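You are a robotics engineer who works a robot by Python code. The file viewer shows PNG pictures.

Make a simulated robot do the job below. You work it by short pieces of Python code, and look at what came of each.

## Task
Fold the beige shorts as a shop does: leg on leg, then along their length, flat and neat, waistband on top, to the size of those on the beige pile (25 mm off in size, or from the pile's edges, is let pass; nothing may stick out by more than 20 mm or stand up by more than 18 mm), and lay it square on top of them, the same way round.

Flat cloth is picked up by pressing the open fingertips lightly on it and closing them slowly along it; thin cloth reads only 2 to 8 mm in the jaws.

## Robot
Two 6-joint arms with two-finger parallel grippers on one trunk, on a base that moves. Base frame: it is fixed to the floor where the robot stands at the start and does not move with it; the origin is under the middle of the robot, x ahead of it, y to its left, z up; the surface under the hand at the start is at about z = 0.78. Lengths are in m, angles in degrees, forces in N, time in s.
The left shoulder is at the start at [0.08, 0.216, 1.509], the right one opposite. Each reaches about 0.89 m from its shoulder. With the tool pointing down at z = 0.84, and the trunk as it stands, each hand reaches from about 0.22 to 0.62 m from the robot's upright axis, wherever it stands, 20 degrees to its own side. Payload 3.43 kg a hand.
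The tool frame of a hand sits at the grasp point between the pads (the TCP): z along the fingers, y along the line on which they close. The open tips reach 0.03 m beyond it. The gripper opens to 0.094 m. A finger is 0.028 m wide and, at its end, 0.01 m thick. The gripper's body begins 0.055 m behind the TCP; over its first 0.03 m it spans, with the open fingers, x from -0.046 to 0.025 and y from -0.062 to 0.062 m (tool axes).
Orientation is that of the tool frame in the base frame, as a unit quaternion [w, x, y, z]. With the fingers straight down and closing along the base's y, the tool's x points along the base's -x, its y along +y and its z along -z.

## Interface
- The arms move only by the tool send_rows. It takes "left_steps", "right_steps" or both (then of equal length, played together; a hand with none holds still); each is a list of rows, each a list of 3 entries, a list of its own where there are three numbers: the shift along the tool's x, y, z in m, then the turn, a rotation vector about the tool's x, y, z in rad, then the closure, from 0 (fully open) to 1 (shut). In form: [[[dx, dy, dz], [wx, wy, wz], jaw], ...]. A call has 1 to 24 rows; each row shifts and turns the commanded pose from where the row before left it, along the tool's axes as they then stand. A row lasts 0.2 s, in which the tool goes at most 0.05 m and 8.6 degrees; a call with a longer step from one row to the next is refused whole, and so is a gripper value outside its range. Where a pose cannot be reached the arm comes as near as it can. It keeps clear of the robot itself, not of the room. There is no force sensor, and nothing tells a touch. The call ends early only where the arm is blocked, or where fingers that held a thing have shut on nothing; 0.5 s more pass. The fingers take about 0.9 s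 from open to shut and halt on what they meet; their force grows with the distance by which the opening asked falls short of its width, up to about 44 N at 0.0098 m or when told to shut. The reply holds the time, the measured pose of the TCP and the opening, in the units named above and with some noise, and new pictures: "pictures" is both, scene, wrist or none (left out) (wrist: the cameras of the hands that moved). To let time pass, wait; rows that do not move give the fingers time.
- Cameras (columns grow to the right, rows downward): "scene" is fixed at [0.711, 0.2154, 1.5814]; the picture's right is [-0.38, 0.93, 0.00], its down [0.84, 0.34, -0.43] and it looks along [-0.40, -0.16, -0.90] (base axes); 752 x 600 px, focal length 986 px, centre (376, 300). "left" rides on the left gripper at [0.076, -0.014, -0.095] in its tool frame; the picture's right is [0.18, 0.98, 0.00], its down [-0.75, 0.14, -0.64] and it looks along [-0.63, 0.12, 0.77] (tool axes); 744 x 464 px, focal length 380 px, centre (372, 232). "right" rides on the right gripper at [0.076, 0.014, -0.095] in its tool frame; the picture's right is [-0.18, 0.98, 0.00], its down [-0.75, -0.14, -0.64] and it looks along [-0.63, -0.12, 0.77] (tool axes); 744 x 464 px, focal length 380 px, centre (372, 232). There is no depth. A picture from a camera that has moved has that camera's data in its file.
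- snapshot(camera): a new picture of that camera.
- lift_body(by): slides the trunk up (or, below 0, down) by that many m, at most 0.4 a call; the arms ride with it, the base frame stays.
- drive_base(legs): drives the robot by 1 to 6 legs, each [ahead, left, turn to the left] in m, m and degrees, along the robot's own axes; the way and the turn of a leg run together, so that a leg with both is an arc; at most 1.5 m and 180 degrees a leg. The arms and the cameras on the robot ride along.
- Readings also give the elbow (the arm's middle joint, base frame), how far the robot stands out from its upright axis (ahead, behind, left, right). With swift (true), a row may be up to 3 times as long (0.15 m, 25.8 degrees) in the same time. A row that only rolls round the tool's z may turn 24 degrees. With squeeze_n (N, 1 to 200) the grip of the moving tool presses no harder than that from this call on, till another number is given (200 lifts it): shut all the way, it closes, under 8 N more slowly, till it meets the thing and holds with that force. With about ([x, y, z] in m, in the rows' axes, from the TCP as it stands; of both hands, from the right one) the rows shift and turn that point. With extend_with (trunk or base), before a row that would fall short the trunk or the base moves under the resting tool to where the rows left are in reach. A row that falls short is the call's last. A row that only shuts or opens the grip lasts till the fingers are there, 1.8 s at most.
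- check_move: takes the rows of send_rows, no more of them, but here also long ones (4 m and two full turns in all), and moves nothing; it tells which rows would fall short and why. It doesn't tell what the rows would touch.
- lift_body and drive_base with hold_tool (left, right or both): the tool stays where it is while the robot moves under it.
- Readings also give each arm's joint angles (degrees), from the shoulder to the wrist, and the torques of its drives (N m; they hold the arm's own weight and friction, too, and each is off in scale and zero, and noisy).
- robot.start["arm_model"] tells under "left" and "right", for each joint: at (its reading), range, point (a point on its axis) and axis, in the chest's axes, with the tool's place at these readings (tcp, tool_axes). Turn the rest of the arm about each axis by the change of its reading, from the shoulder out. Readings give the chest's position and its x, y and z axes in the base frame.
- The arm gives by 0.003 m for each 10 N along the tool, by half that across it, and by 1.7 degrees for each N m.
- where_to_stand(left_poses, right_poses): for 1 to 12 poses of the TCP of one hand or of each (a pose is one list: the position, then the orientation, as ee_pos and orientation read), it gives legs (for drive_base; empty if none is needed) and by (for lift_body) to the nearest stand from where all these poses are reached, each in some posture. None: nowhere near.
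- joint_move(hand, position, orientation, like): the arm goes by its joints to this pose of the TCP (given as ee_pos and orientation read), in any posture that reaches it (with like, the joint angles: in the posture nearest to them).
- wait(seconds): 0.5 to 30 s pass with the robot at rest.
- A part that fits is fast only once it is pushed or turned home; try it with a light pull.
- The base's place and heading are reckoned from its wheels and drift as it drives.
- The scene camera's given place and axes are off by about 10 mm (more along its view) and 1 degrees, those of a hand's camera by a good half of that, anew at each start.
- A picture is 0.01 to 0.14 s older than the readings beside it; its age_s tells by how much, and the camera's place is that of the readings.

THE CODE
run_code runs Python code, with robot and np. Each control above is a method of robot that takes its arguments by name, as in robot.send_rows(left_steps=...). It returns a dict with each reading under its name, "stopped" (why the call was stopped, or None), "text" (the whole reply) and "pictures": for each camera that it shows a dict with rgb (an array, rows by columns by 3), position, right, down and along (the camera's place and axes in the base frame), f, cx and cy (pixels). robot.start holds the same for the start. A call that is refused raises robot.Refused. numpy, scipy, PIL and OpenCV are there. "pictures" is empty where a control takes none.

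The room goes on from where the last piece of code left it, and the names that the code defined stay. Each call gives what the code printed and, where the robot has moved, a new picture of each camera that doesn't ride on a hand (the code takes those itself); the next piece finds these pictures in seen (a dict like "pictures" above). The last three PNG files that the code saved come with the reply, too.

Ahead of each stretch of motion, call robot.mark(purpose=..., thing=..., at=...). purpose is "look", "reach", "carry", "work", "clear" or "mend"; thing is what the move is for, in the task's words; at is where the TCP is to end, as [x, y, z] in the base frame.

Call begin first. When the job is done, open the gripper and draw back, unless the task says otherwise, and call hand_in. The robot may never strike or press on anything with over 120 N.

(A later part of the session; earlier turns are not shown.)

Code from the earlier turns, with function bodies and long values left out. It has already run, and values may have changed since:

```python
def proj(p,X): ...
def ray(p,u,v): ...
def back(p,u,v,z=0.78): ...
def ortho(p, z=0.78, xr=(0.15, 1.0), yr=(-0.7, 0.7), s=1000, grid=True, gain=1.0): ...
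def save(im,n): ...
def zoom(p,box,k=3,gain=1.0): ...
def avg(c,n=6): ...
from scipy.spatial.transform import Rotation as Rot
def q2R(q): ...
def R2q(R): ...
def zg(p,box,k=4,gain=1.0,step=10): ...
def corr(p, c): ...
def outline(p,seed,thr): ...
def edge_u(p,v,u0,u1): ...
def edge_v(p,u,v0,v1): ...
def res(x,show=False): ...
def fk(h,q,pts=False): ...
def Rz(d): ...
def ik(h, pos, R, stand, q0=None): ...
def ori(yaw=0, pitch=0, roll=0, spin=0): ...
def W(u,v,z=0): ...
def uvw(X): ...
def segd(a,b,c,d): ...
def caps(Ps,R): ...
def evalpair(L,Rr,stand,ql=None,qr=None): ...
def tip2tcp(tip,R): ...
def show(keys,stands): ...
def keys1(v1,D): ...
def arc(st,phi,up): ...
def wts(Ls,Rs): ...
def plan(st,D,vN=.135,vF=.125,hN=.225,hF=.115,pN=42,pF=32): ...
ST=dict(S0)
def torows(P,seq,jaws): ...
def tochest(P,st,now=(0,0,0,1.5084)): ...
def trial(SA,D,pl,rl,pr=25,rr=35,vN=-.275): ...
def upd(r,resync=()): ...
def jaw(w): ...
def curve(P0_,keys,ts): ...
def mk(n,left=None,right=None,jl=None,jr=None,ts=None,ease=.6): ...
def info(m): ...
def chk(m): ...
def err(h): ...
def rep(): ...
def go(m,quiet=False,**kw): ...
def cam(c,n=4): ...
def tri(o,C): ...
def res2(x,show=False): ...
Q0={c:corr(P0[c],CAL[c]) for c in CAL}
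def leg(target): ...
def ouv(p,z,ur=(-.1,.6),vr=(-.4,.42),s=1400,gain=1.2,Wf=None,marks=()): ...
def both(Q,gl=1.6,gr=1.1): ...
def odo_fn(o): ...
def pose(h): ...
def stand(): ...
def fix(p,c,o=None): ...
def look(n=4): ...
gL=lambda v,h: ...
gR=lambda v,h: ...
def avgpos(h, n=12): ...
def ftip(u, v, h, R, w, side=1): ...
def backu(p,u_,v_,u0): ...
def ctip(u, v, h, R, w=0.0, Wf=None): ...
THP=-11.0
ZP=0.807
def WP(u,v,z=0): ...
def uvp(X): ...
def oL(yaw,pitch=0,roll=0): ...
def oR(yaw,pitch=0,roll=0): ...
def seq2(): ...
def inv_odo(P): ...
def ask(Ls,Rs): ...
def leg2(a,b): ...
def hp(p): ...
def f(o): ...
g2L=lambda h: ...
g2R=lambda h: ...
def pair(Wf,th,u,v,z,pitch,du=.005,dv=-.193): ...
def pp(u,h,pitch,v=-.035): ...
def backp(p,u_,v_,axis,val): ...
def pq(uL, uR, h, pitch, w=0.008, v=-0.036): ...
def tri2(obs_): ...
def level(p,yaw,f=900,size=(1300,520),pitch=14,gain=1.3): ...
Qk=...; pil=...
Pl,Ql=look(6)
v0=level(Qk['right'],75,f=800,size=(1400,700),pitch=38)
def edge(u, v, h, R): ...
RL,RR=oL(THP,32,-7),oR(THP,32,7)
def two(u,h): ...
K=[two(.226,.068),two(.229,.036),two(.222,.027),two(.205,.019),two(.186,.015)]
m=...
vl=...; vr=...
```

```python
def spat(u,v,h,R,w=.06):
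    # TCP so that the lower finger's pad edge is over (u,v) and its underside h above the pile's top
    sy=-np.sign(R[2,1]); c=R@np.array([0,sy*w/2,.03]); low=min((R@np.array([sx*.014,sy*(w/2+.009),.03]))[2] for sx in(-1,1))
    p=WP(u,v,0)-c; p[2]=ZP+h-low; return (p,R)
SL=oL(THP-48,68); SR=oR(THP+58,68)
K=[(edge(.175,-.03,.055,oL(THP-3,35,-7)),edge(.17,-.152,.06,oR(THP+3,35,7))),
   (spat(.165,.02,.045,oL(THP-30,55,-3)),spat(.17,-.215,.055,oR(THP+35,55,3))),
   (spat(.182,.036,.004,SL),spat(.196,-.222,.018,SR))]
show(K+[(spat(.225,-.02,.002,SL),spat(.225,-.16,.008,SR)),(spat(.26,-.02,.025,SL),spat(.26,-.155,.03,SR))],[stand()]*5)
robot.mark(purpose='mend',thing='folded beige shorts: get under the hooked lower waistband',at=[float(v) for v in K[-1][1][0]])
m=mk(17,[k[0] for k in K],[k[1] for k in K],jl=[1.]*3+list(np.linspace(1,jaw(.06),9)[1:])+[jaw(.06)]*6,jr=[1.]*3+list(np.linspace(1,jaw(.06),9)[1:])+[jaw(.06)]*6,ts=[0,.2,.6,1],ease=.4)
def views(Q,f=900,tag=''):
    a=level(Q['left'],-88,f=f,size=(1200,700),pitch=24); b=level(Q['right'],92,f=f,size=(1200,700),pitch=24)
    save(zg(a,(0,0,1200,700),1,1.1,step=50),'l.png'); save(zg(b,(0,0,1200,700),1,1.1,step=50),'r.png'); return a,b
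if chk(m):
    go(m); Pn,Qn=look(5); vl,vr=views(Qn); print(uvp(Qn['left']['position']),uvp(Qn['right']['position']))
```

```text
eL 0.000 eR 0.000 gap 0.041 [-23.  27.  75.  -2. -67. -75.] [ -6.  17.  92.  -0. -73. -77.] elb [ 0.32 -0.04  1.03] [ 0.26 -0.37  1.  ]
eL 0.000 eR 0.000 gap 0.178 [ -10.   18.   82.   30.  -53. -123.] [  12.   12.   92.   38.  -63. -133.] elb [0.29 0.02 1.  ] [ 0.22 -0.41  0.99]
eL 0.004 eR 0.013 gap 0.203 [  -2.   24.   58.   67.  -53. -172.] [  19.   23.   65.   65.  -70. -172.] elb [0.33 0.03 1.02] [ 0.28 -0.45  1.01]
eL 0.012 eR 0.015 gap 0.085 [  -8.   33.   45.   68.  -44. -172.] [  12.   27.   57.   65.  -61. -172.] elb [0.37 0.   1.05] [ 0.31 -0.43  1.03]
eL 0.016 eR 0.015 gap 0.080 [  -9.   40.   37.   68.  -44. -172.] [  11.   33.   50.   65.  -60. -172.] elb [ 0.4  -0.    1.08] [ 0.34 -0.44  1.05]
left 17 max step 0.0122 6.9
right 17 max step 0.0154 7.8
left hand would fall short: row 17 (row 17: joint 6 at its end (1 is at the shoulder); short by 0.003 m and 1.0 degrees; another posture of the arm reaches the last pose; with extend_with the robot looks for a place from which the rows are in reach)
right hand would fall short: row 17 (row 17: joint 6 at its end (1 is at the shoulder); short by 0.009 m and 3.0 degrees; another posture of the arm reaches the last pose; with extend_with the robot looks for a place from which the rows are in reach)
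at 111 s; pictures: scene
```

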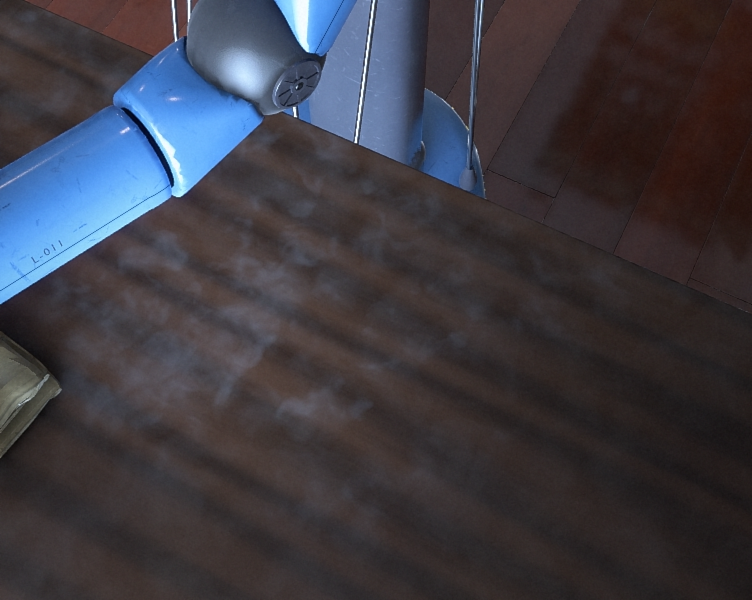

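```python
SL=oL(THP-38,67); SR=oR(THP+48,66)
K=[(edge(.175,-.03,.055,oL(THP-3,35,-7)),edge(.17,-.152,.06,oR(THP+3,35,7))),
   (spat(.165,.02,.045,oL(THP-24,55,-3)),spat(.17,-.215,.055,oR(THP+30,55,3))),
   (spat(.18,.036,.004,SL),spat(.194,-.222,.018,SR))]
show(K+[(spat(.225,-.02,.002,SL),spat(.225,-.16,.008,SR)),(spat(.262,-.02,.025,SL),spat(.262,-.155,.03,SR))],[stand()]*5)
jj=[1.]*3+list(np.linspace(1,jaw(.06),9)[1:])+[jaw(.06)]*5
m=mk(16,[k[0] for k in K],[k[1] for k in K],jl=jj,jr=jj,ts=[0,.2,.6,1],ease=.4)
if chk(m):
    go(m); Pn,Qn=look(5); vl,vr=views(Qn); print(uvp(Qn['left']['position']),uvp(Qn['right']['position']))
```

```text
eL 0.000 eR 0.000 gap 0.041 [-23.  27.  75.  -2. -67. -75.] [ -6.  17.  92.  -0. -73. -77.] elb [ 0.32 -0.04  1.03] [ 0.26 -0.37  1.  ]
eL 0.000 eR 0.000 gap 0.180 [ -12.   17.   84.   23.  -50. -114.] [  10.   10.   94.   33.  -60. -126.] elb [0.28 0.01 1.  ] [ 0.22 -0.4   0.98]
eL 0.000 eR 0.000 gap 0.205 [  -4.   19.   65.   61.  -43. -162.] [  18.   18.   71.   63.  -61. -167.] elb [0.3  0.03 1.  ] [ 0.25 -0.43  1.  ]
eL 0.000 eR 0.000 gap 0.086 [ -11.   29.   49.   66.  -35. -166.] [  10.   23.   62.   64.  -52. -168.] elb [ 0.35 -0.    1.04] [ 0.29 -0.42  1.01]
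eL 0.000 eR 0.000 gap 0.081 [ -11.   37.   39.   68.  -34. -170.] [   9.   29.   55.   64.  -51. -167.] elb [ 0.39 -0.01  1.07] [ 0.32 -0.43  1.04]
left 16 max step 0.013 6.2
right 16 max step 0.0161 7.3
every row is in reach
t 114.3 stand [ 0.0527 -0.1582 -3.9551  1.3336]
left tip uvz [ 0.4476 -0.3029  0.8478] err mm [0.5 1.  0.9] deg [-0.1 -0.   0.2] w 0.0599 q [-4.2, 19.6, 0.0, 65.2, 61.6, -43.2, -162.0] tq [-0.69, 15.9, -1.26, 7.63, 0.33, 0.34, -0.01]
right tip uvz [ 0.4341 -0.5456  0.8618] err mm [0.2 0.2 1.2] deg [-0.   0.1 -0.2] w 0.0596 q [17.4, 17.8, 0.0, 71.3, 62.6, -60.8, -166.7] tq [0.43, 14.45, -0.05, 7.08, 0.93, 0.15, 0.1]
[0.1437 0.159  0.8833] [ 0.1776 -0.353   0.8958]
at 114 s; pictures: scene, l.png, r.png
```

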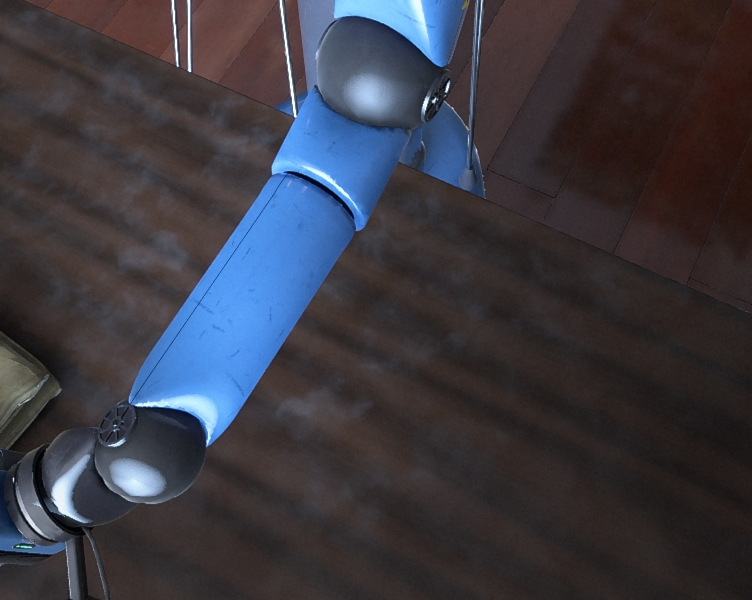

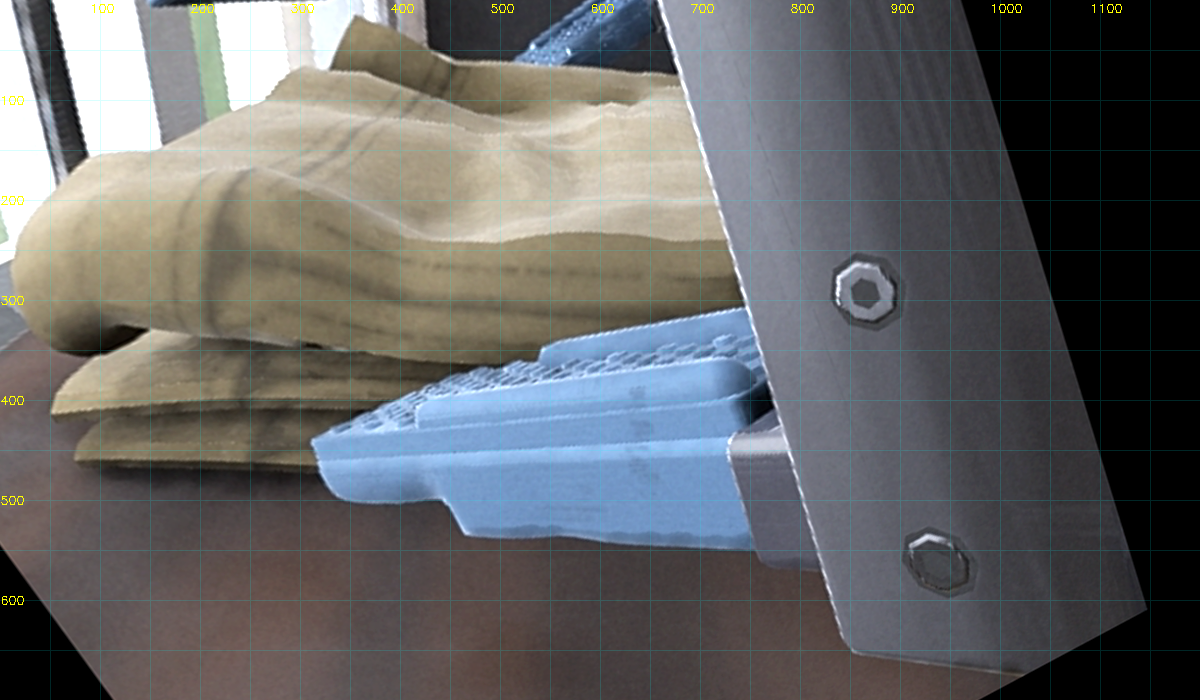

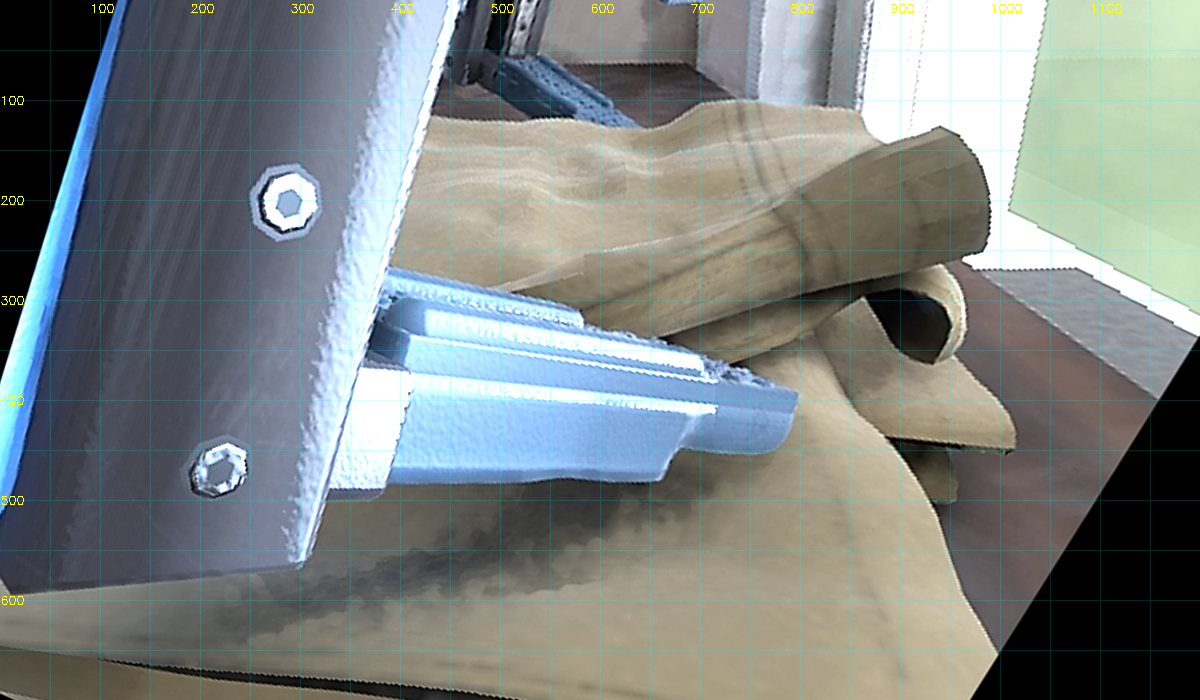

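```python
Po,Qo=Pn,Qn
old=level(Ql['right'],55,f=1300,size=(1300,800),pitch=30)
print('hook tip',tri2([(vr,(932,362)),(old,(625,400))]),'hook front',tri2([(vr,(966,318)),(old,(641,362))]),'pile FR',tri2([(vr,(1014,447)),(old,(710,450))]),'hem corner R')
for v in(-.175,-.185): print(v,[backp(vr,*uv,1,v) for uv in[(900,288),(830,315),(790,343),(725,366)]])
print('hem edge',[backp(vr,*uv,2,z) for uv,z in[((812,335),.82),((870,420),.822),((935,520),.825)]])
for v in(0.0,.006): print('left underside',v,[backp(vl,*uv,1,v) for uv in[(90,356),(150,328),(230,337),(350,352),(490,364)]])
print('pile left edge',[backp(vl,*uv,2,.804) for uv in[(52,412),(200,400),(350,402)]],'top of crease',[backp(vl,*uv,1,-.015) for uv in[(250,168),(450,240),(600,235)]])
```

```text
hook tip (array([ 0.2429, -0.1737,  0.0067]), array([2.8, 2.4])) hook front (array([ 0.2476, -0.1746,  0.0168]), array([6.6, 5.5])) pile FR (array([ 0.2562, -0.1907, -0.0041]), array([1.4, 1.1])) hem corner R
-0.175 [array([ 0.2337, -0.175 ,  0.0245]), array([ 0.2199, -0.175 ,  0.0183]), array([ 0.2121, -0.175 ,  0.0117]), array([ 0.1986, -0.175 ,  0.0061])]
-0.185 [array([ 0.2306, -0.185 ,  0.0281]), array([ 0.2176, -0.185 ,  0.0223]), array([ 0.2102, -0.185 ,  0.0161]), array([ 0.1974, -0.185 ,  0.0107])]
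hem edge [array([ 0.2169, -0.1734,  0.013 ]), array([ 0.2191, -0.2153,  0.015 ]), array([ 0.2195, -0.2493,  0.018 ])]
left underside 0.0 [array([ 0.2505, -0.    ,  0.0026]), array([ 0.2371, -0.    ,  0.0088]), array([ 0.2215, -0.    ,  0.0071]), array([ 0.1982, -0.    ,  0.0043]), array([0.1708, 0.    , 0.0021])]
left underside 0.006 [array([0.2464, 0.006 , 0.0054]), array([0.2335, 0.006 , 0.0114]), array([0.2186, 0.006 , 0.0097]), array([0.1961, 0.006 , 0.007 ]), array([0.1698, 0.006 , 0.0049])]
pile left edge [array([ 0.2516,  0.0131, -0.003 ]), array([ 0.2261,  0.0073, -0.003 ]), array([ 0.197 ,  0.0071, -0.003 ])] top of crease [array([ 0.2187, -0.015 ,  0.037 ]), array([ 0.1801, -0.015 ,  0.0227]), array([ 0.1498, -0.015 ,  0.024 ])]
at 114 s; pictures: none, as the robot has not moved
```

```python
K=[(spat(.2226,.024,.0005,SL),spat(.2255,-.2015,.0075,SR)),(spat(.2466,-.004,.0005,SL),spat(.245,-.172,.004,SR))]
m=mk(12,[k[0] for k in K],[k[1] for k in K],ts=[0,.42,1],ease=.3)
if chk(m):
    go(m); Pn,Qn=look(5); vl,vr=views(Qn)
```

```text
left 12 max step 0.0095 0.0
right 12 max step 0.0081 0.0
left hand would fall short: row 11 (row 11: joint 6 at its end (1 is at the shoulder); short by 0.005 m and 0.0 degrees; another posture of the arm reaches the last pose; with extend_with the robot looks for a place from which the rows are in reach)
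at 114 s; pictures: scene
```

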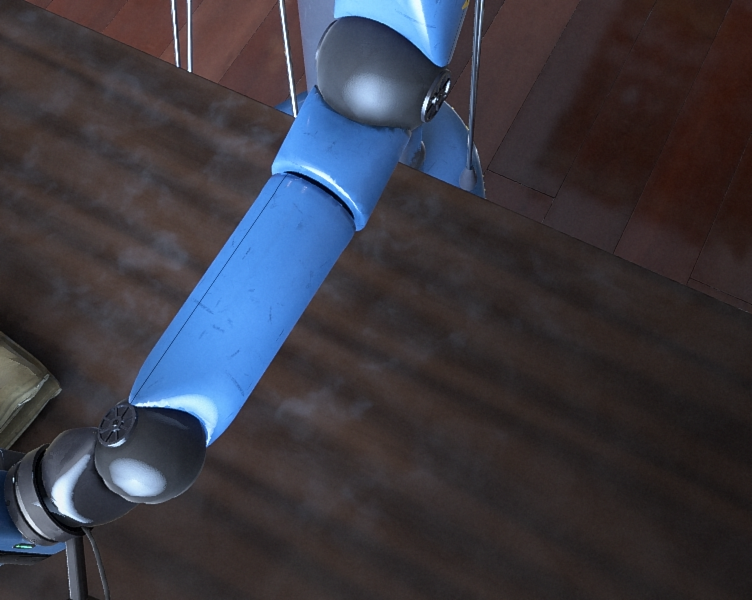

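```python
SL=oL(THP-36,64); SR=oR(THP+47,65)
K=[(spat(.2226,.024,.0005,SL),spat(.2255,-.2015,.0075,SR)),(spat(.2466,-.004,.0005,SL),spat(.245,-.172,.004,SR))]
show(K+[(spat(.27,-.02,.025,SL),spat(.27,-.155,.03,SR))],[stand()]*3)
m=mk(12,[k[0] for k in K],[k[1] for k in K],ts=[0,.42,1],ease=.3)
if chk(m):
    go(m); Pn,Qn=look(5); vl,vr=views(Qn)
```

```text
eL 0.000 eR 0.000 gap 0.171 [  -7.   28.   53.   59.  -38. -160.] [  14.   23.   62.   63.  -55. -168.] elb [0.35 0.01 1.03] [ 0.28 -0.43  1.01]
eL 0.000 eR 0.000 gap 0.113 [ -10.   34.   42.   63.  -33. -164.] [  11.   27.   55.   64.  -51. -170.] elb [ 0.38 -0.01  1.06] [ 0.31 -0.43  1.03]
eL 0.000 eR 0.000 gap 0.080 [ -12.   39.   38.   61.  -32. -162.] [   9.   31.   53.   62.  -50. -166.] elb [ 0.4  -0.02  1.08] [ 0.33 -0.43  1.04]
left 12 max step 0.0098 0.9
right 12 max step 0.0082 0.3
every row is in reach
t 117.2 stand [ 0.0526 -0.1582 -3.9551  1.3336]
left tip uvz [ 0.5109 -0.3501  0.843 ] err mm [0.8 1.5 0.4] deg [-0.1 -0.1 -0.2] w 0.0599 q [-9.6, 35.1, 0.0, 40.8, 64.2, -33.6, -166.0] tq [-0.24, 19.83, -1.57, 7.0, 0.26, 0.18, -0.09]
right tip uvz [ 0.4905 -0.5012  0.847 ] err mm [-0.   0.   0.5] deg [ 0.4 -0.2 -0.1] w 0.0596 q [10.4, 27.0, 0.0, 54.8, 64.7, -50.7, -169.8] tq [0.11, 17.43, 0.0, 7.03, 0.89, 0.03, 0.11]
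at 117 s; pictures: scene, l.png, r.png
```

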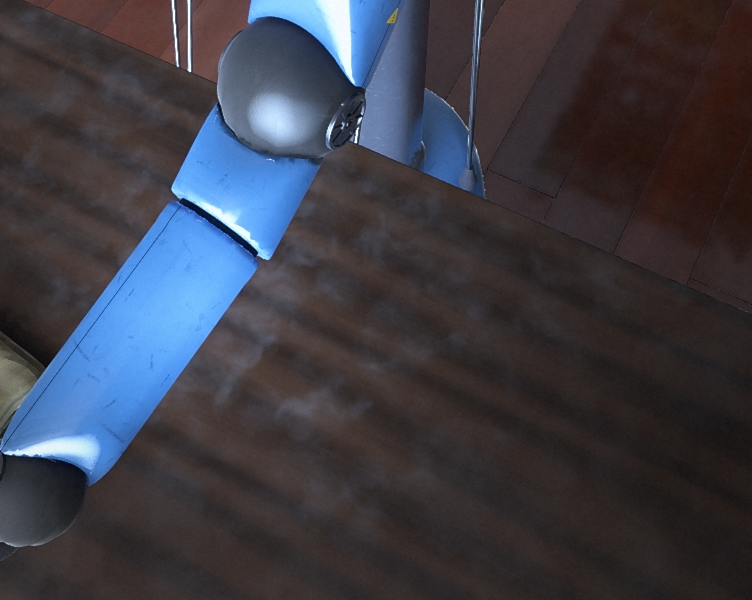

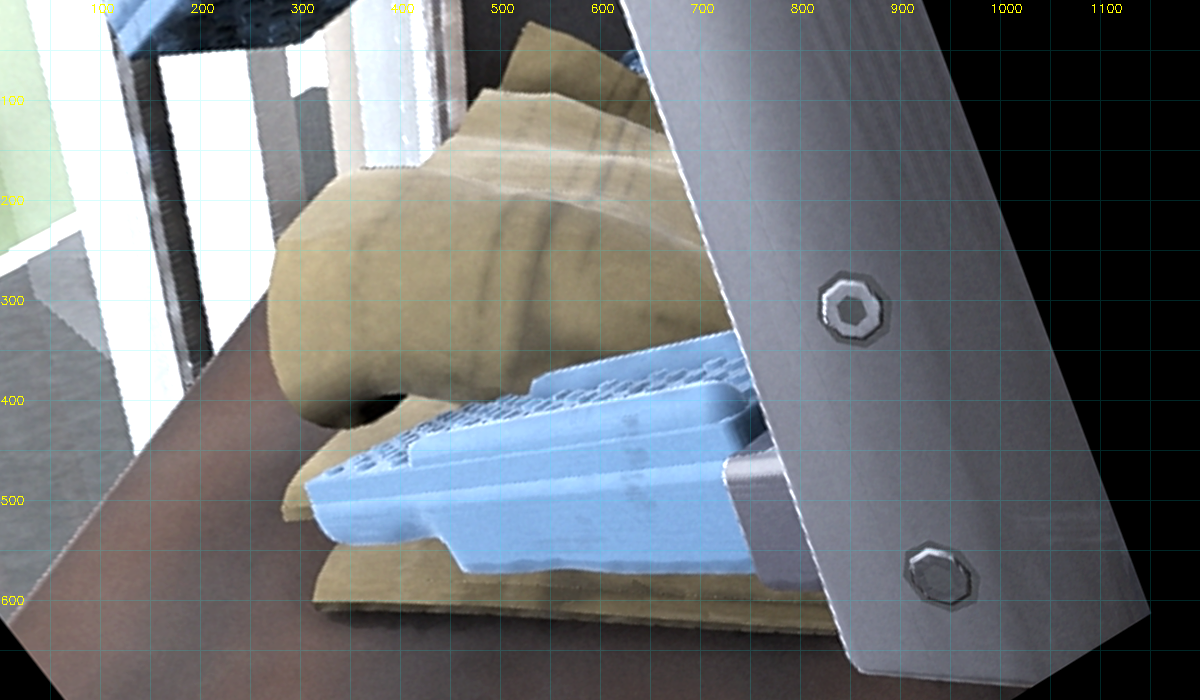

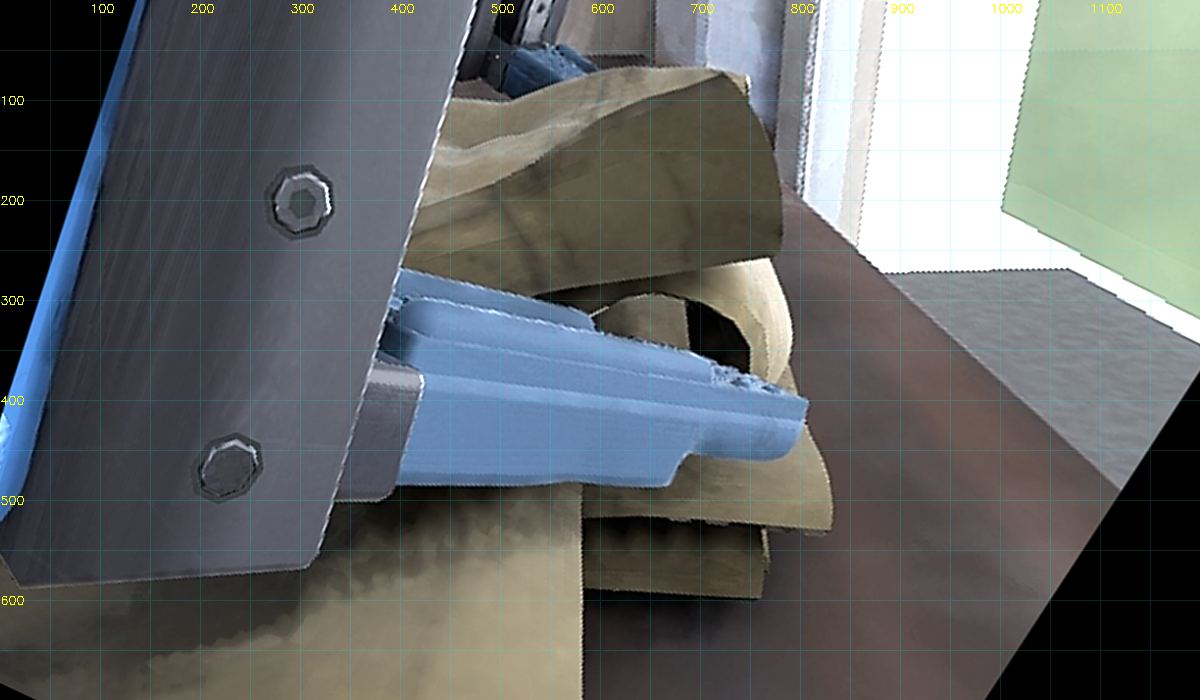

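```python
print('ear',tri2([(vl,(530,25)),(vr,(725,72))]))
for h,vv in(('left',vl),('right',vr)):
    p,R=pose(h); sy=-np.sign(R[2,1])
    for sx in(-1,1):
        X=p+R@np.array([sx*.014,sy*.0305,.03]); Y=uvp(X); Y[2]-=ZP; print(h,sx,Y,proj(vv,X)[0].round(0))
for v in(0,-.01,-.02,-.03): print(v,[backp(vl,*uv,1,v) for uv in[(268,300),(335,427),(405,396),(500,395),(530,197)]])
for v in(-.175,-.165): print(v,[backp(vr,*uv,1,v) for uv in[(790,330),(760,385),(650,295),(595,315)]])
print('pile FL',backp(vl,284,519,2,.802),'pile FR',backp(vr,831,531,2,.803))
save(zoom(Qn['left'],(150,0,620,330),2.6,1.4),'z1.png'); save(zoom(Qn['right'],(130,0,600,330),2.6,1.4),'z2.png')
```

```text
ear (array([ 0.2401, -0.1619,  0.0577]), array([2.7, 5.2]))
left -1 [ 0.2387 -0.0136  0.0086] [449. 409.]
left 1 [0.2552 0.009  0.0086] [303. 482.]
right -1 [ 0.2347 -0.1623  0.0123] [675. 352.]
right 1 [ 0.2551 -0.1814  0.0122] [817. 407.]
0 [array([0.2599, 0.    , 0.0325]), array([ 0.2529, -0.    ,  0.0125]), array([ 0.2419, -0.    ,  0.0178]), array([ 0.228 , -0.    ,  0.0182]), array([ 0.2227, -0.    ,  0.0475])]
-0.01 [array([ 0.2642, -0.01  ,  0.0287]), array([ 0.2566, -0.01  ,  0.0069]), array([ 0.2447, -0.01  ,  0.0127]), array([ 0.2296, -0.01  ,  0.0131]), array([ 0.2238, -0.01  ,  0.045 ])]
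-0.02 [array([ 0.2686, -0.02  ,  0.0248]), array([ 0.2603, -0.02  ,  0.0013]), array([ 0.2475, -0.02  ,  0.0076]), array([ 0.2312, -0.02  ,  0.008 ]), array([ 0.2249, -0.02  ,  0.0424])]
-0.03 [array([ 0.2729, -0.03  ,  0.021 ]), array([ 0.2641, -0.03  , -0.0043]), array([ 0.2503, -0.03  ,  0.0024]), array([ 0.2328, -0.03  ,  0.003 ]), array([ 0.2261, -0.03  ,  0.0398])]
-0.175 [array([ 0.2513, -0.175 ,  0.022 ]), array([ 0.2474, -0.175 ,  0.0126]), array([ 0.2298, -0.175 ,  0.0274]), array([ 0.2215, -0.175 ,  0.0241])]
-0.165 [array([ 0.2532, -0.165 ,  0.0179]), array([ 0.249 , -0.165 ,  0.0077]), array([ 0.2301, -0.165 ,  0.0237]), array([ 0.2211, -0.165 ,  0.0201])]
pile FL [ 0.2635 -0.0013 -0.005 ] pile FR [ 0.2572 -0.19   -0.004 ]
at 117 s; pictures: z1.png, z2.png
```

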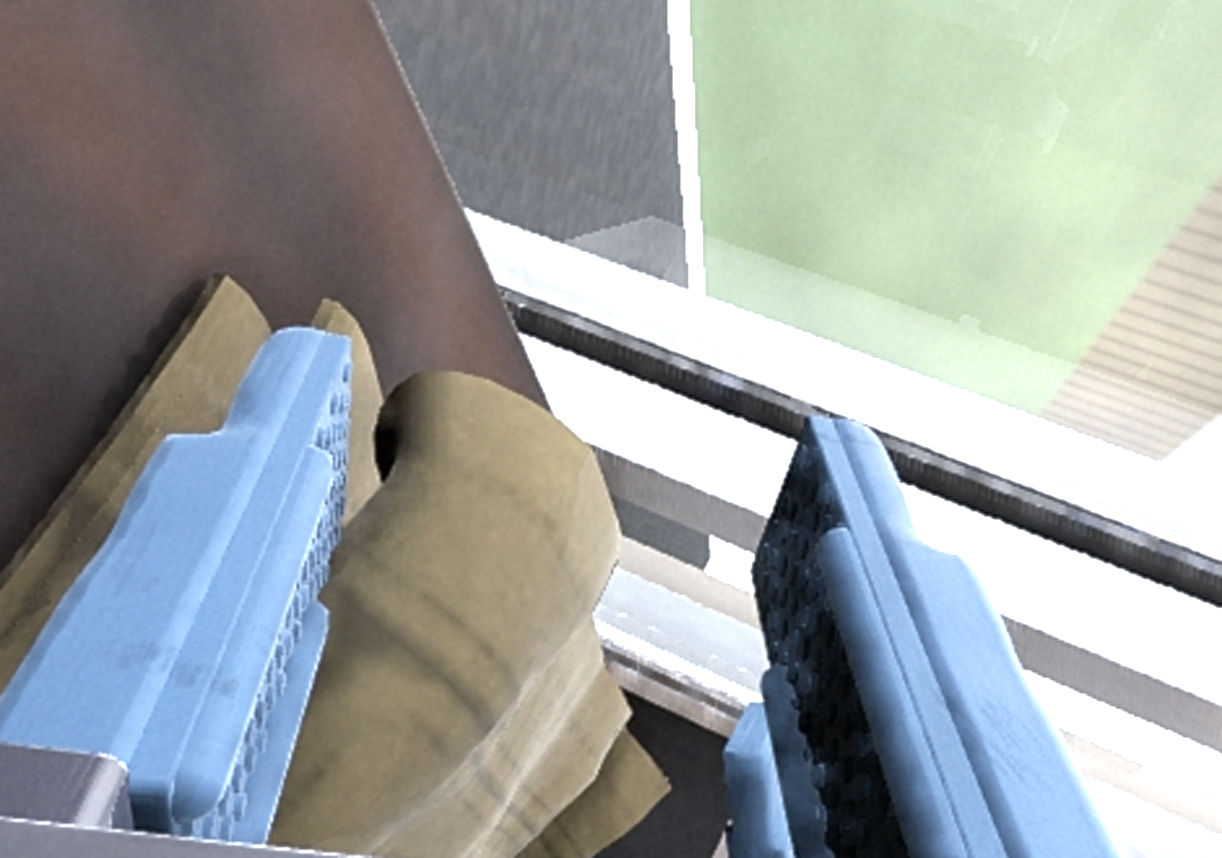

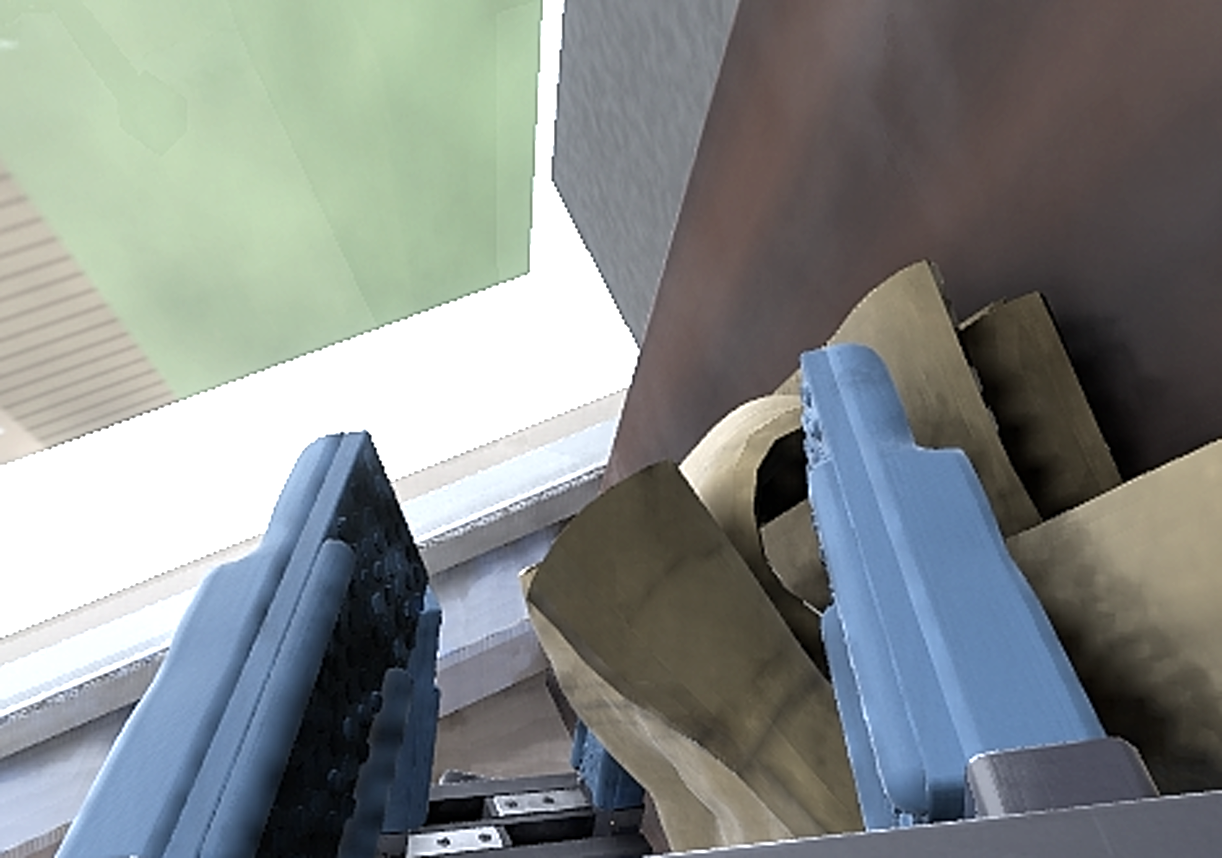

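```python
K=[(spat(.261,-.011,.001,SL),spat(.260,-.168,.003,SR)),(spat(.279,-.016,.008,SL),spat(.279,-.165,.010,SR))]
show(K,[stand()]*2)
m=mk(9,[k[0] for k in K],[k[1] for k in K],ts=[0,.45,1],ease=.3)
if chk(m):
    go(m); Pn,Qn=look(5); vl,vr=views(Qn)
```

```text
eL 0.000 eR 0.001 gap 0.102 [ -11.   40.   33.   69.  -31. -171.] [  10.   30.   49.   66.  -49. -172.] elb [ 0.4  -0.01  1.08] [ 0.32 -0.43  1.04]
eL 0.006 eR 0.003 gap 0.094 [ -11.   44.   27.   70.  -29. -172.] [   9.   34.   45.   66.  -48. -172.] elb [ 0.42 -0.02  1.1 ] [ 0.34 -0.43  1.05]
left 9 max step 0.0045 0.0
right 9 max step 0.0045 0.0
left hand would fall short: row 6, 9 (row 6: joint 6 at its end (1 is at the shoulder); short by 0.005 m and 0.0 degrees; another posture of the arm reaches the last pose; with extend_with the robot looks for a place from which the rows are in reach)
right hand would fall short: row 9 (row 9: joint 6 at its end (1 is at the shoulder); short by 0.005 m and 0.0 degrees; another posture of the arm reaches the last pose; with extend_with the robot looks for a place from which the rows are in reach)
at 117 s; pictures: scene
```

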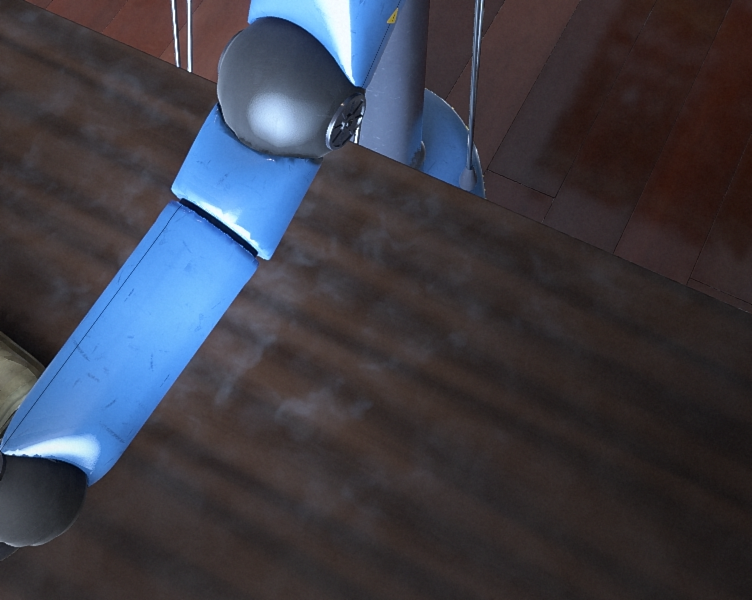

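```python
def rolled(R,d): return R@Rot.from_euler('z',d,degrees=True).as_matrix()
for d in(-6,6): print(d,ik('left',*spat(.279,-.016,.008,rolled(SL,d)),stand(),ST['left_joint angles'])[:2],ik('right',*spat(.279,-.165,.01,rolled(SR,d)),stand(),ST['right_joint angles'])[:2])
def relief(h,R,u,v,hh,mag):
    return max((rolled(R,d) for d in(-mag,mag)),key=lambda Q:ik(h,*spat(u,v,hh,Q),stand(),ST[h+'_joint angles'])[0][6])
SL1=relief('left',oL(THP-35,64),.261,-.011,.001,3); SL2=relief('left',oL(THP-34,64),.279,-.016,.008,6)
SR1=relief('right',SR,.26,-.168,.003,3); SR2=relief('right',oR(THP+46,65),.279,-.165,.01,5)
print(SL2[:,0],SR2[:,0])
K=[(spat(.261,-.011,.001,SL1),spat(.260,-.168,.003,SR1)),(spat(.279,-.016,.007,SL2),spat(.279,-.165,.009,SR2))]
show(K,[stand()]*2)
m=mk(9,[k[0] for k in K],[k[1] for k in K],ts=[0,.45,1],ease=.3)
if chk(m):
    go(m); Pn,Qn=look(5); vl,vr=views(Qn)
```

```text
-6 (array([ -10.939 ,   46.1927,    0.    ,   21.9429,   74.6854,  -29.2376, -172.    ]), np.float64(0.0032553540099625584)) (array([   8.7322,   31.9405,    0.    ,   49.6384,   61.2717,  -48.4664, -172.    ]), np.float64(0.01031669155402813))
6 (array([ -11.7521,   41.9945,    0.    ,   31.1414,   64.3426,  -29.8616, -172.    ]), np.float64(0.007668153708166033)) (array([   9.8028,   35.2707,    0.    ,   41.8589,   67.8317,  -48.3271, -169.0458]), np.float64(7.333238388016776e-10))
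[ 0.6708  0.7356 -0.0939] [ 0.5412 -0.8372 -0.079 ]
eL 0.000 eR 0.000 gap 0.104 [ -11.   39.   34.   67.  -30. -166.] [  10.   30.   49.   66.  -49. -170.] elb [ 0.4  -0.01  1.08] [ 0.33 -0.43  1.04]
eL 0.001 eR 0.000 gap 0.099 [ -11.   46.   22.   76.  -27. -172.] [  10.   34.   43.   67.  -47. -169.] elb [ 0.42 -0.02  1.11] [ 0.35 -0.43  1.06]
left 9 max step 0.0045 0.9
right 9 max step 0.0046 0.8
every row is in reach
t 119.7 stand [ 0.0526 -0.1582 -3.9551  1.3336]
left tip uvz [ 0.5424 -0.363   0.8516] err mm [-1.1  1.2  1.5] deg [0.2 0.  0.1] w 0.0599 q [-11.2, 45.9, 0.0, 22.2, 75.1, -27.4, -171.6] tq [-0.72, 22.26, -1.3, 6.93, 0.13, 0.07, -0.02]
right tip uvz [ 0.5267 -0.5     0.8523] err mm [-0.1  0.2 -0.1] deg [ 0.1 -0.   0. ] w 0.0596 q [9.4, 35.0, 0.0, 42.2, 67.8, -47.1, -169.4] tq [0.41, 19.71, -0.07, 6.46, 0.93, 0.08, 0.07]
at 120 s; pictures: scene, l.png, r.png
```

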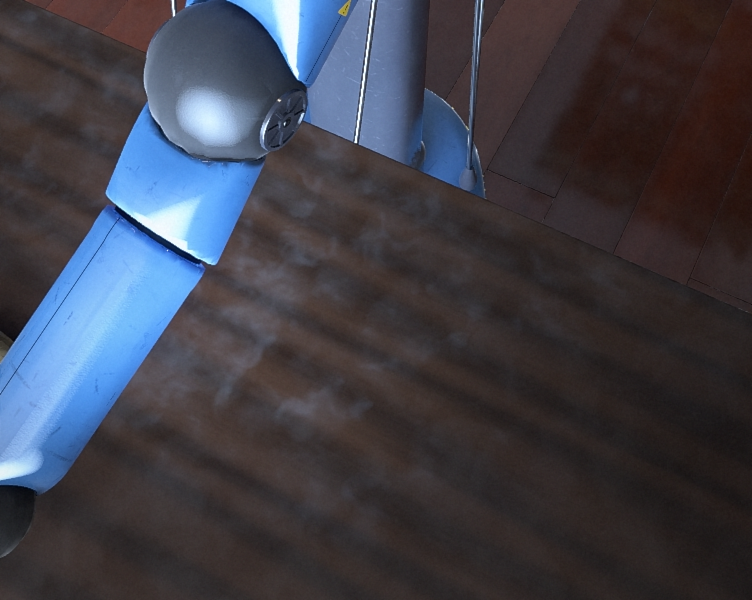

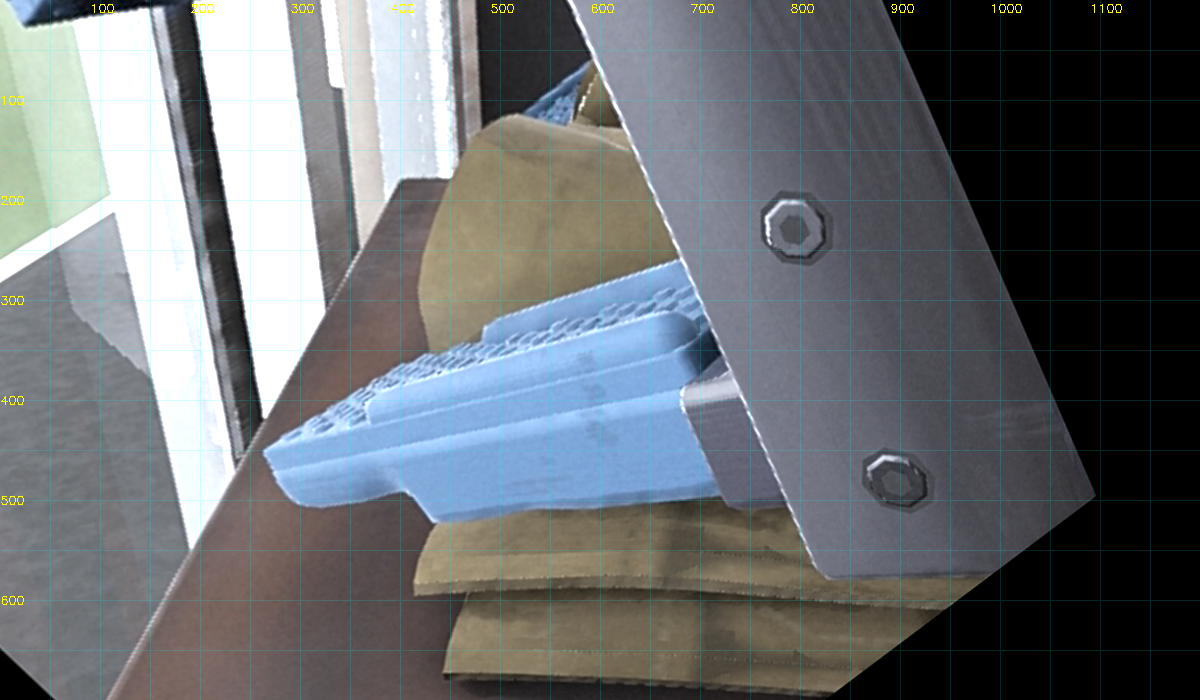

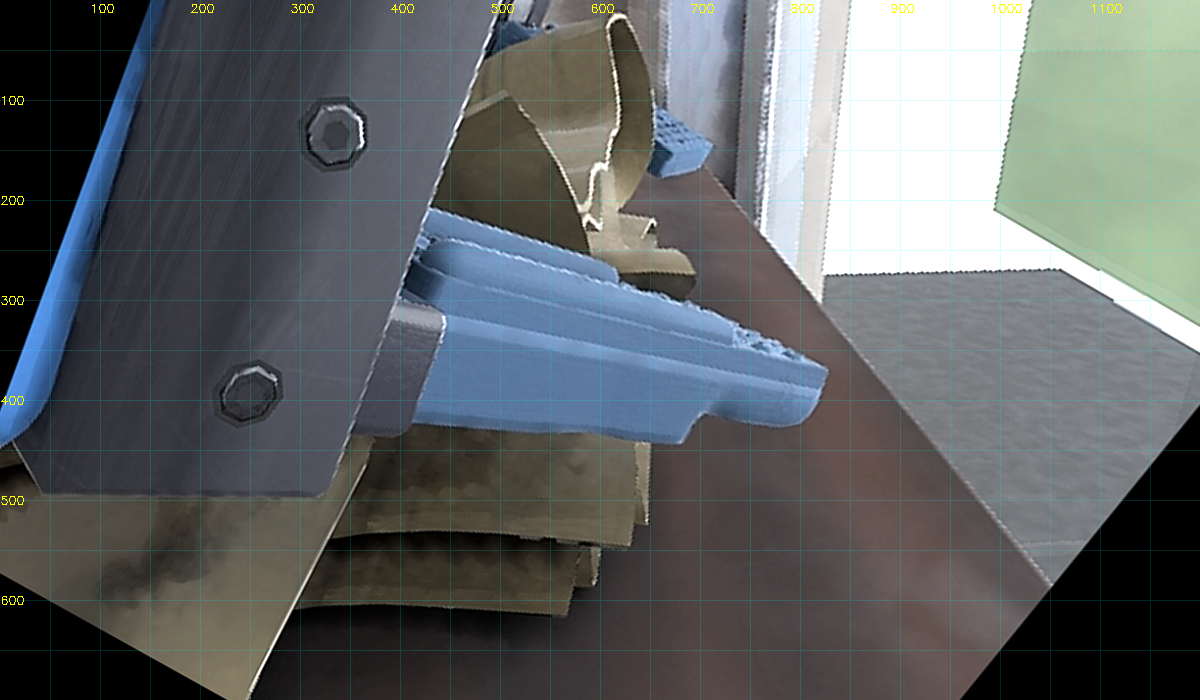

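```python
robot.mark(purpose='clear',thing='folded beige shorts: draw the fingers out from the waistband',at=[float(v) for v in spat(.268,-.225,.04,SR2)[0]])
K=[(spat(.274,.012,.009,SL2),spat(.277,-.192,.014,SR2)),(spat(.262,.045,.035,rolled(oL(THP-32,58),4)),spat(.266,-.225,.04,rolled(oR(THP+42,58),4)))]
show(K,[stand()]*2)
m=mk(9,[k[0] for k in K],[k[1] for k in K],ts=[0,.5,1],ease=.4)
if chk(m):
    go(m); Pn,Qn=look(5)
    def views2(Q,f=900,yl=-92,yr=98,pitch=30):
        a=level(Q['left'],yl,f=f,size=(1200,800),pitch=pitch); b=level(Q['right'],yr,f=f,size=(1200,800),pitch=pitch)
        save(zg(a,(0,0,1200,800),1,1.1,step=50),'l.png'); save(zg(b,(0,0,1200,800),1,1.1,step=50),'r.png'); return a,b
    vl,vr=views2(Qn); print(uvp(Qn['left']['position']),uvp(Qn['right']['position']))
```

```text
eL 0.000 eR 0.000 gap 0.154 [  -9.   42.   30.   70.  -31. -166.] [  12.   34.   45.   67.  -50. -169.] elb [ 0.41 -0.01  1.09] [ 0.34 -0.44  1.05]
eL 0.000 eR 0.000 gap 0.211 [  -7.   35.   51.   43.  -41. -148.] [  14.   30.   61.   50.  -56. -150.] elb [0.38 0.01 1.06] [ 0.32 -0.44  1.04]
left 9 max step 0.0098 3.2
right 9 max step 0.01 2.3
every row is in reach
t 122.0 stand [ 0.0526 -0.1582 -3.9551  1.3336]
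left tip uvz [ 0.532  -0.3056  0.8761] err mm [-0.3  1.5  0.3] deg [-0.1  0.1  0.3] w 0.0599 q [-6.8, 35.6, 0.0, 50.3, 43.2, -41.0, -147.6] tq [-0.46, 21.44, -1.35, 7.6, 0.31, 0.77, -0.05]
right tip uvz [ 0.5096 -0.5574  0.8815] err mm [-0.6 -0.4  0.7] deg [ 0.1 -0.1 -0. ] w 0.0596 q [13.6, 30.1, 0.0, 60.8, 49.8, -56.4, -150.1] tq [0.33, 18.76, 0.22, 6.85, 0.93, 0.45, 0.04]
[0.2232 0.1551 0.9336] [ 0.2409 -0.3506  0.9271]
at 122 s; pictures: scene, l.png, r.png
```

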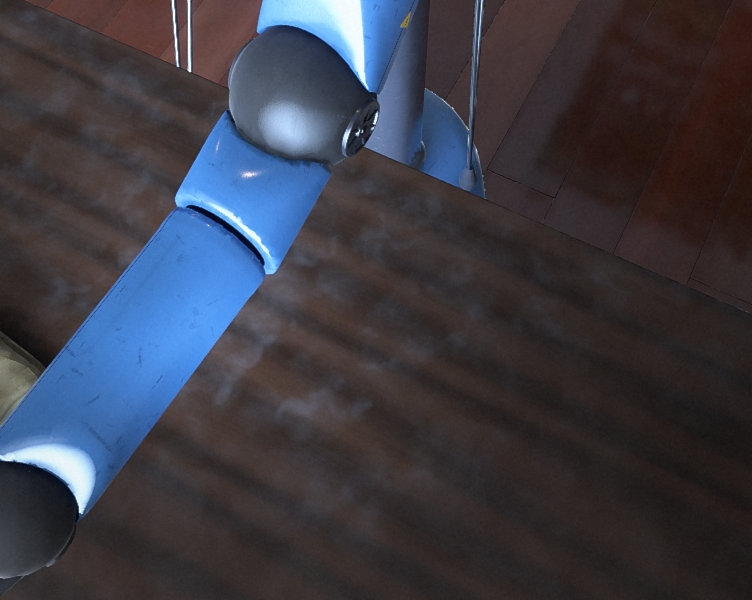

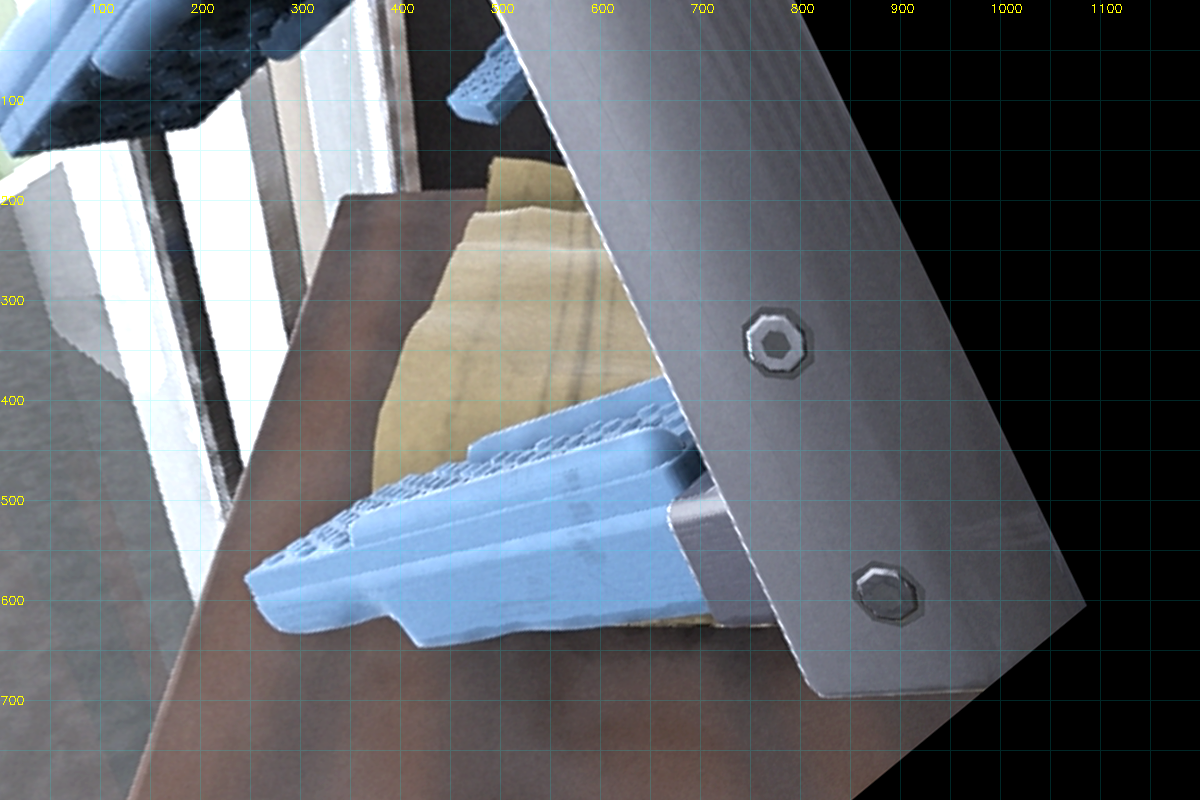

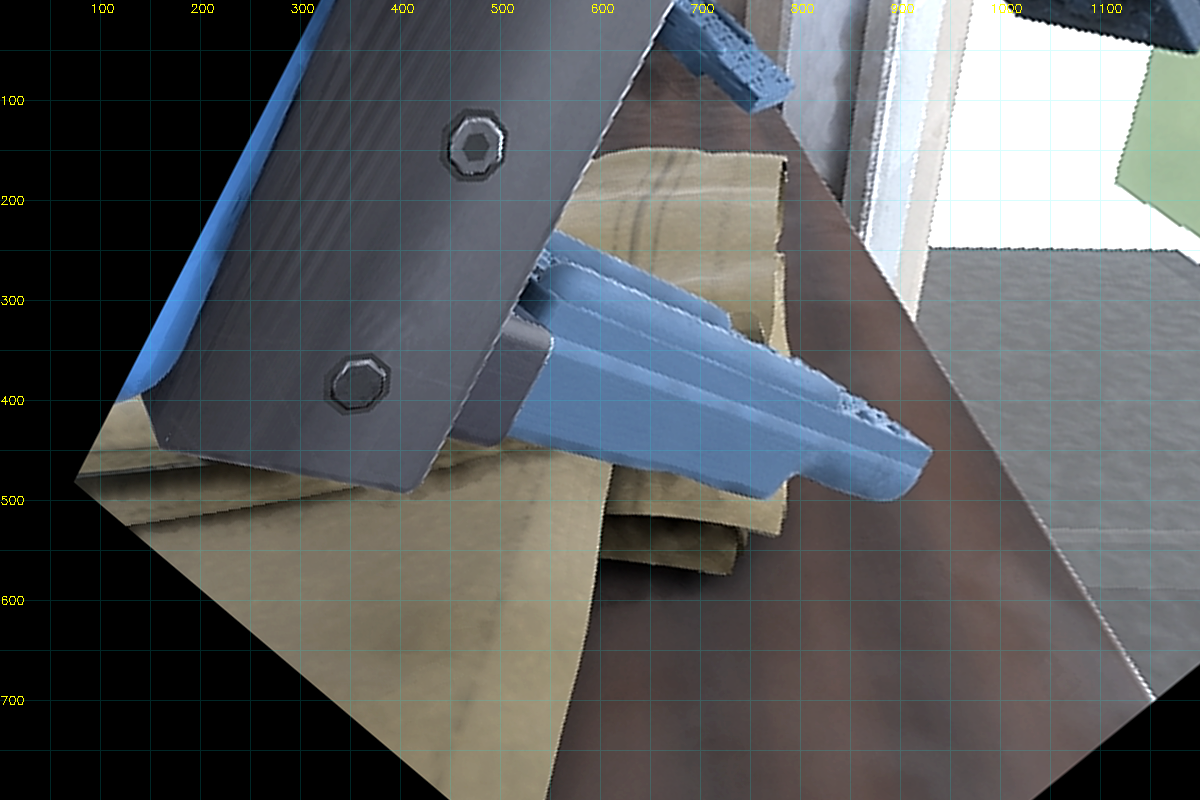

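```python
K=(spat(.15,.055,.012,oL(THP-30,62),.094),spat(.16,-.25,.036,oR(THP+38,60),.094))
show([K],[stand()])
robot.mark(purpose='clear',thing='folded beige shorts: draw back along the sides',at=[float(v) for v in K[1][0]])
m=mk(8,[K[0]],[K[1]],jl=0.0,jr=0.0,ease=.6)
if chk(m):
    go(m); Pn,Qn=look(6); vl,vr=views2(Qn,f=1100,yl=-66,yr=70,pitch=22); print(uvp(Qn['left']['position']),uvp(Qn['right']['position']))
```

```text
eL 0.000 eR 0.000 gap 0.240 [  -6.   13.   82.   41.  -44. -137.] [  17.   10.   91.   47.  -62. -146.] elb [0.26 0.03 0.99] [ 0.21 -0.42  0.98]
left 8 max step 0.0172 1.1
right 8 max step 0.0167 0.7
every row is in reach
t 124.2 stand [ 0.0526 -0.1582 -3.9551  1.3336]
left tip uvz [ 0.4293 -0.2862  0.8689] err mm [0.5 0.4 0.5] deg [ 0.1 -0.1  0.1] w 0.0938 q [-5.9, 13.5, 0.0, 81.3, 40.7, -44.4, -137.5] tq [-0.42, 15.19, -0.91, 7.23, 0.3, 0.75, -0.09]
right tip uvz [ 0.4085 -0.5659  0.8917] err mm [ 0.5 -0.2  0.2] deg [ 0.1  0.1 -0.3] w 0.0934 q [16.8, 10.6, 0.0, 90.6, 46.5, -61.7, -145.2] tq [0.26, 12.46, 0.02, 7.62, 0.75, 0.6, 0.12]
[0.1094 0.1639 0.9144] [ 0.1334 -0.3672  0.9379]
at 124 s; pictures: scene, l.png, r.png
```

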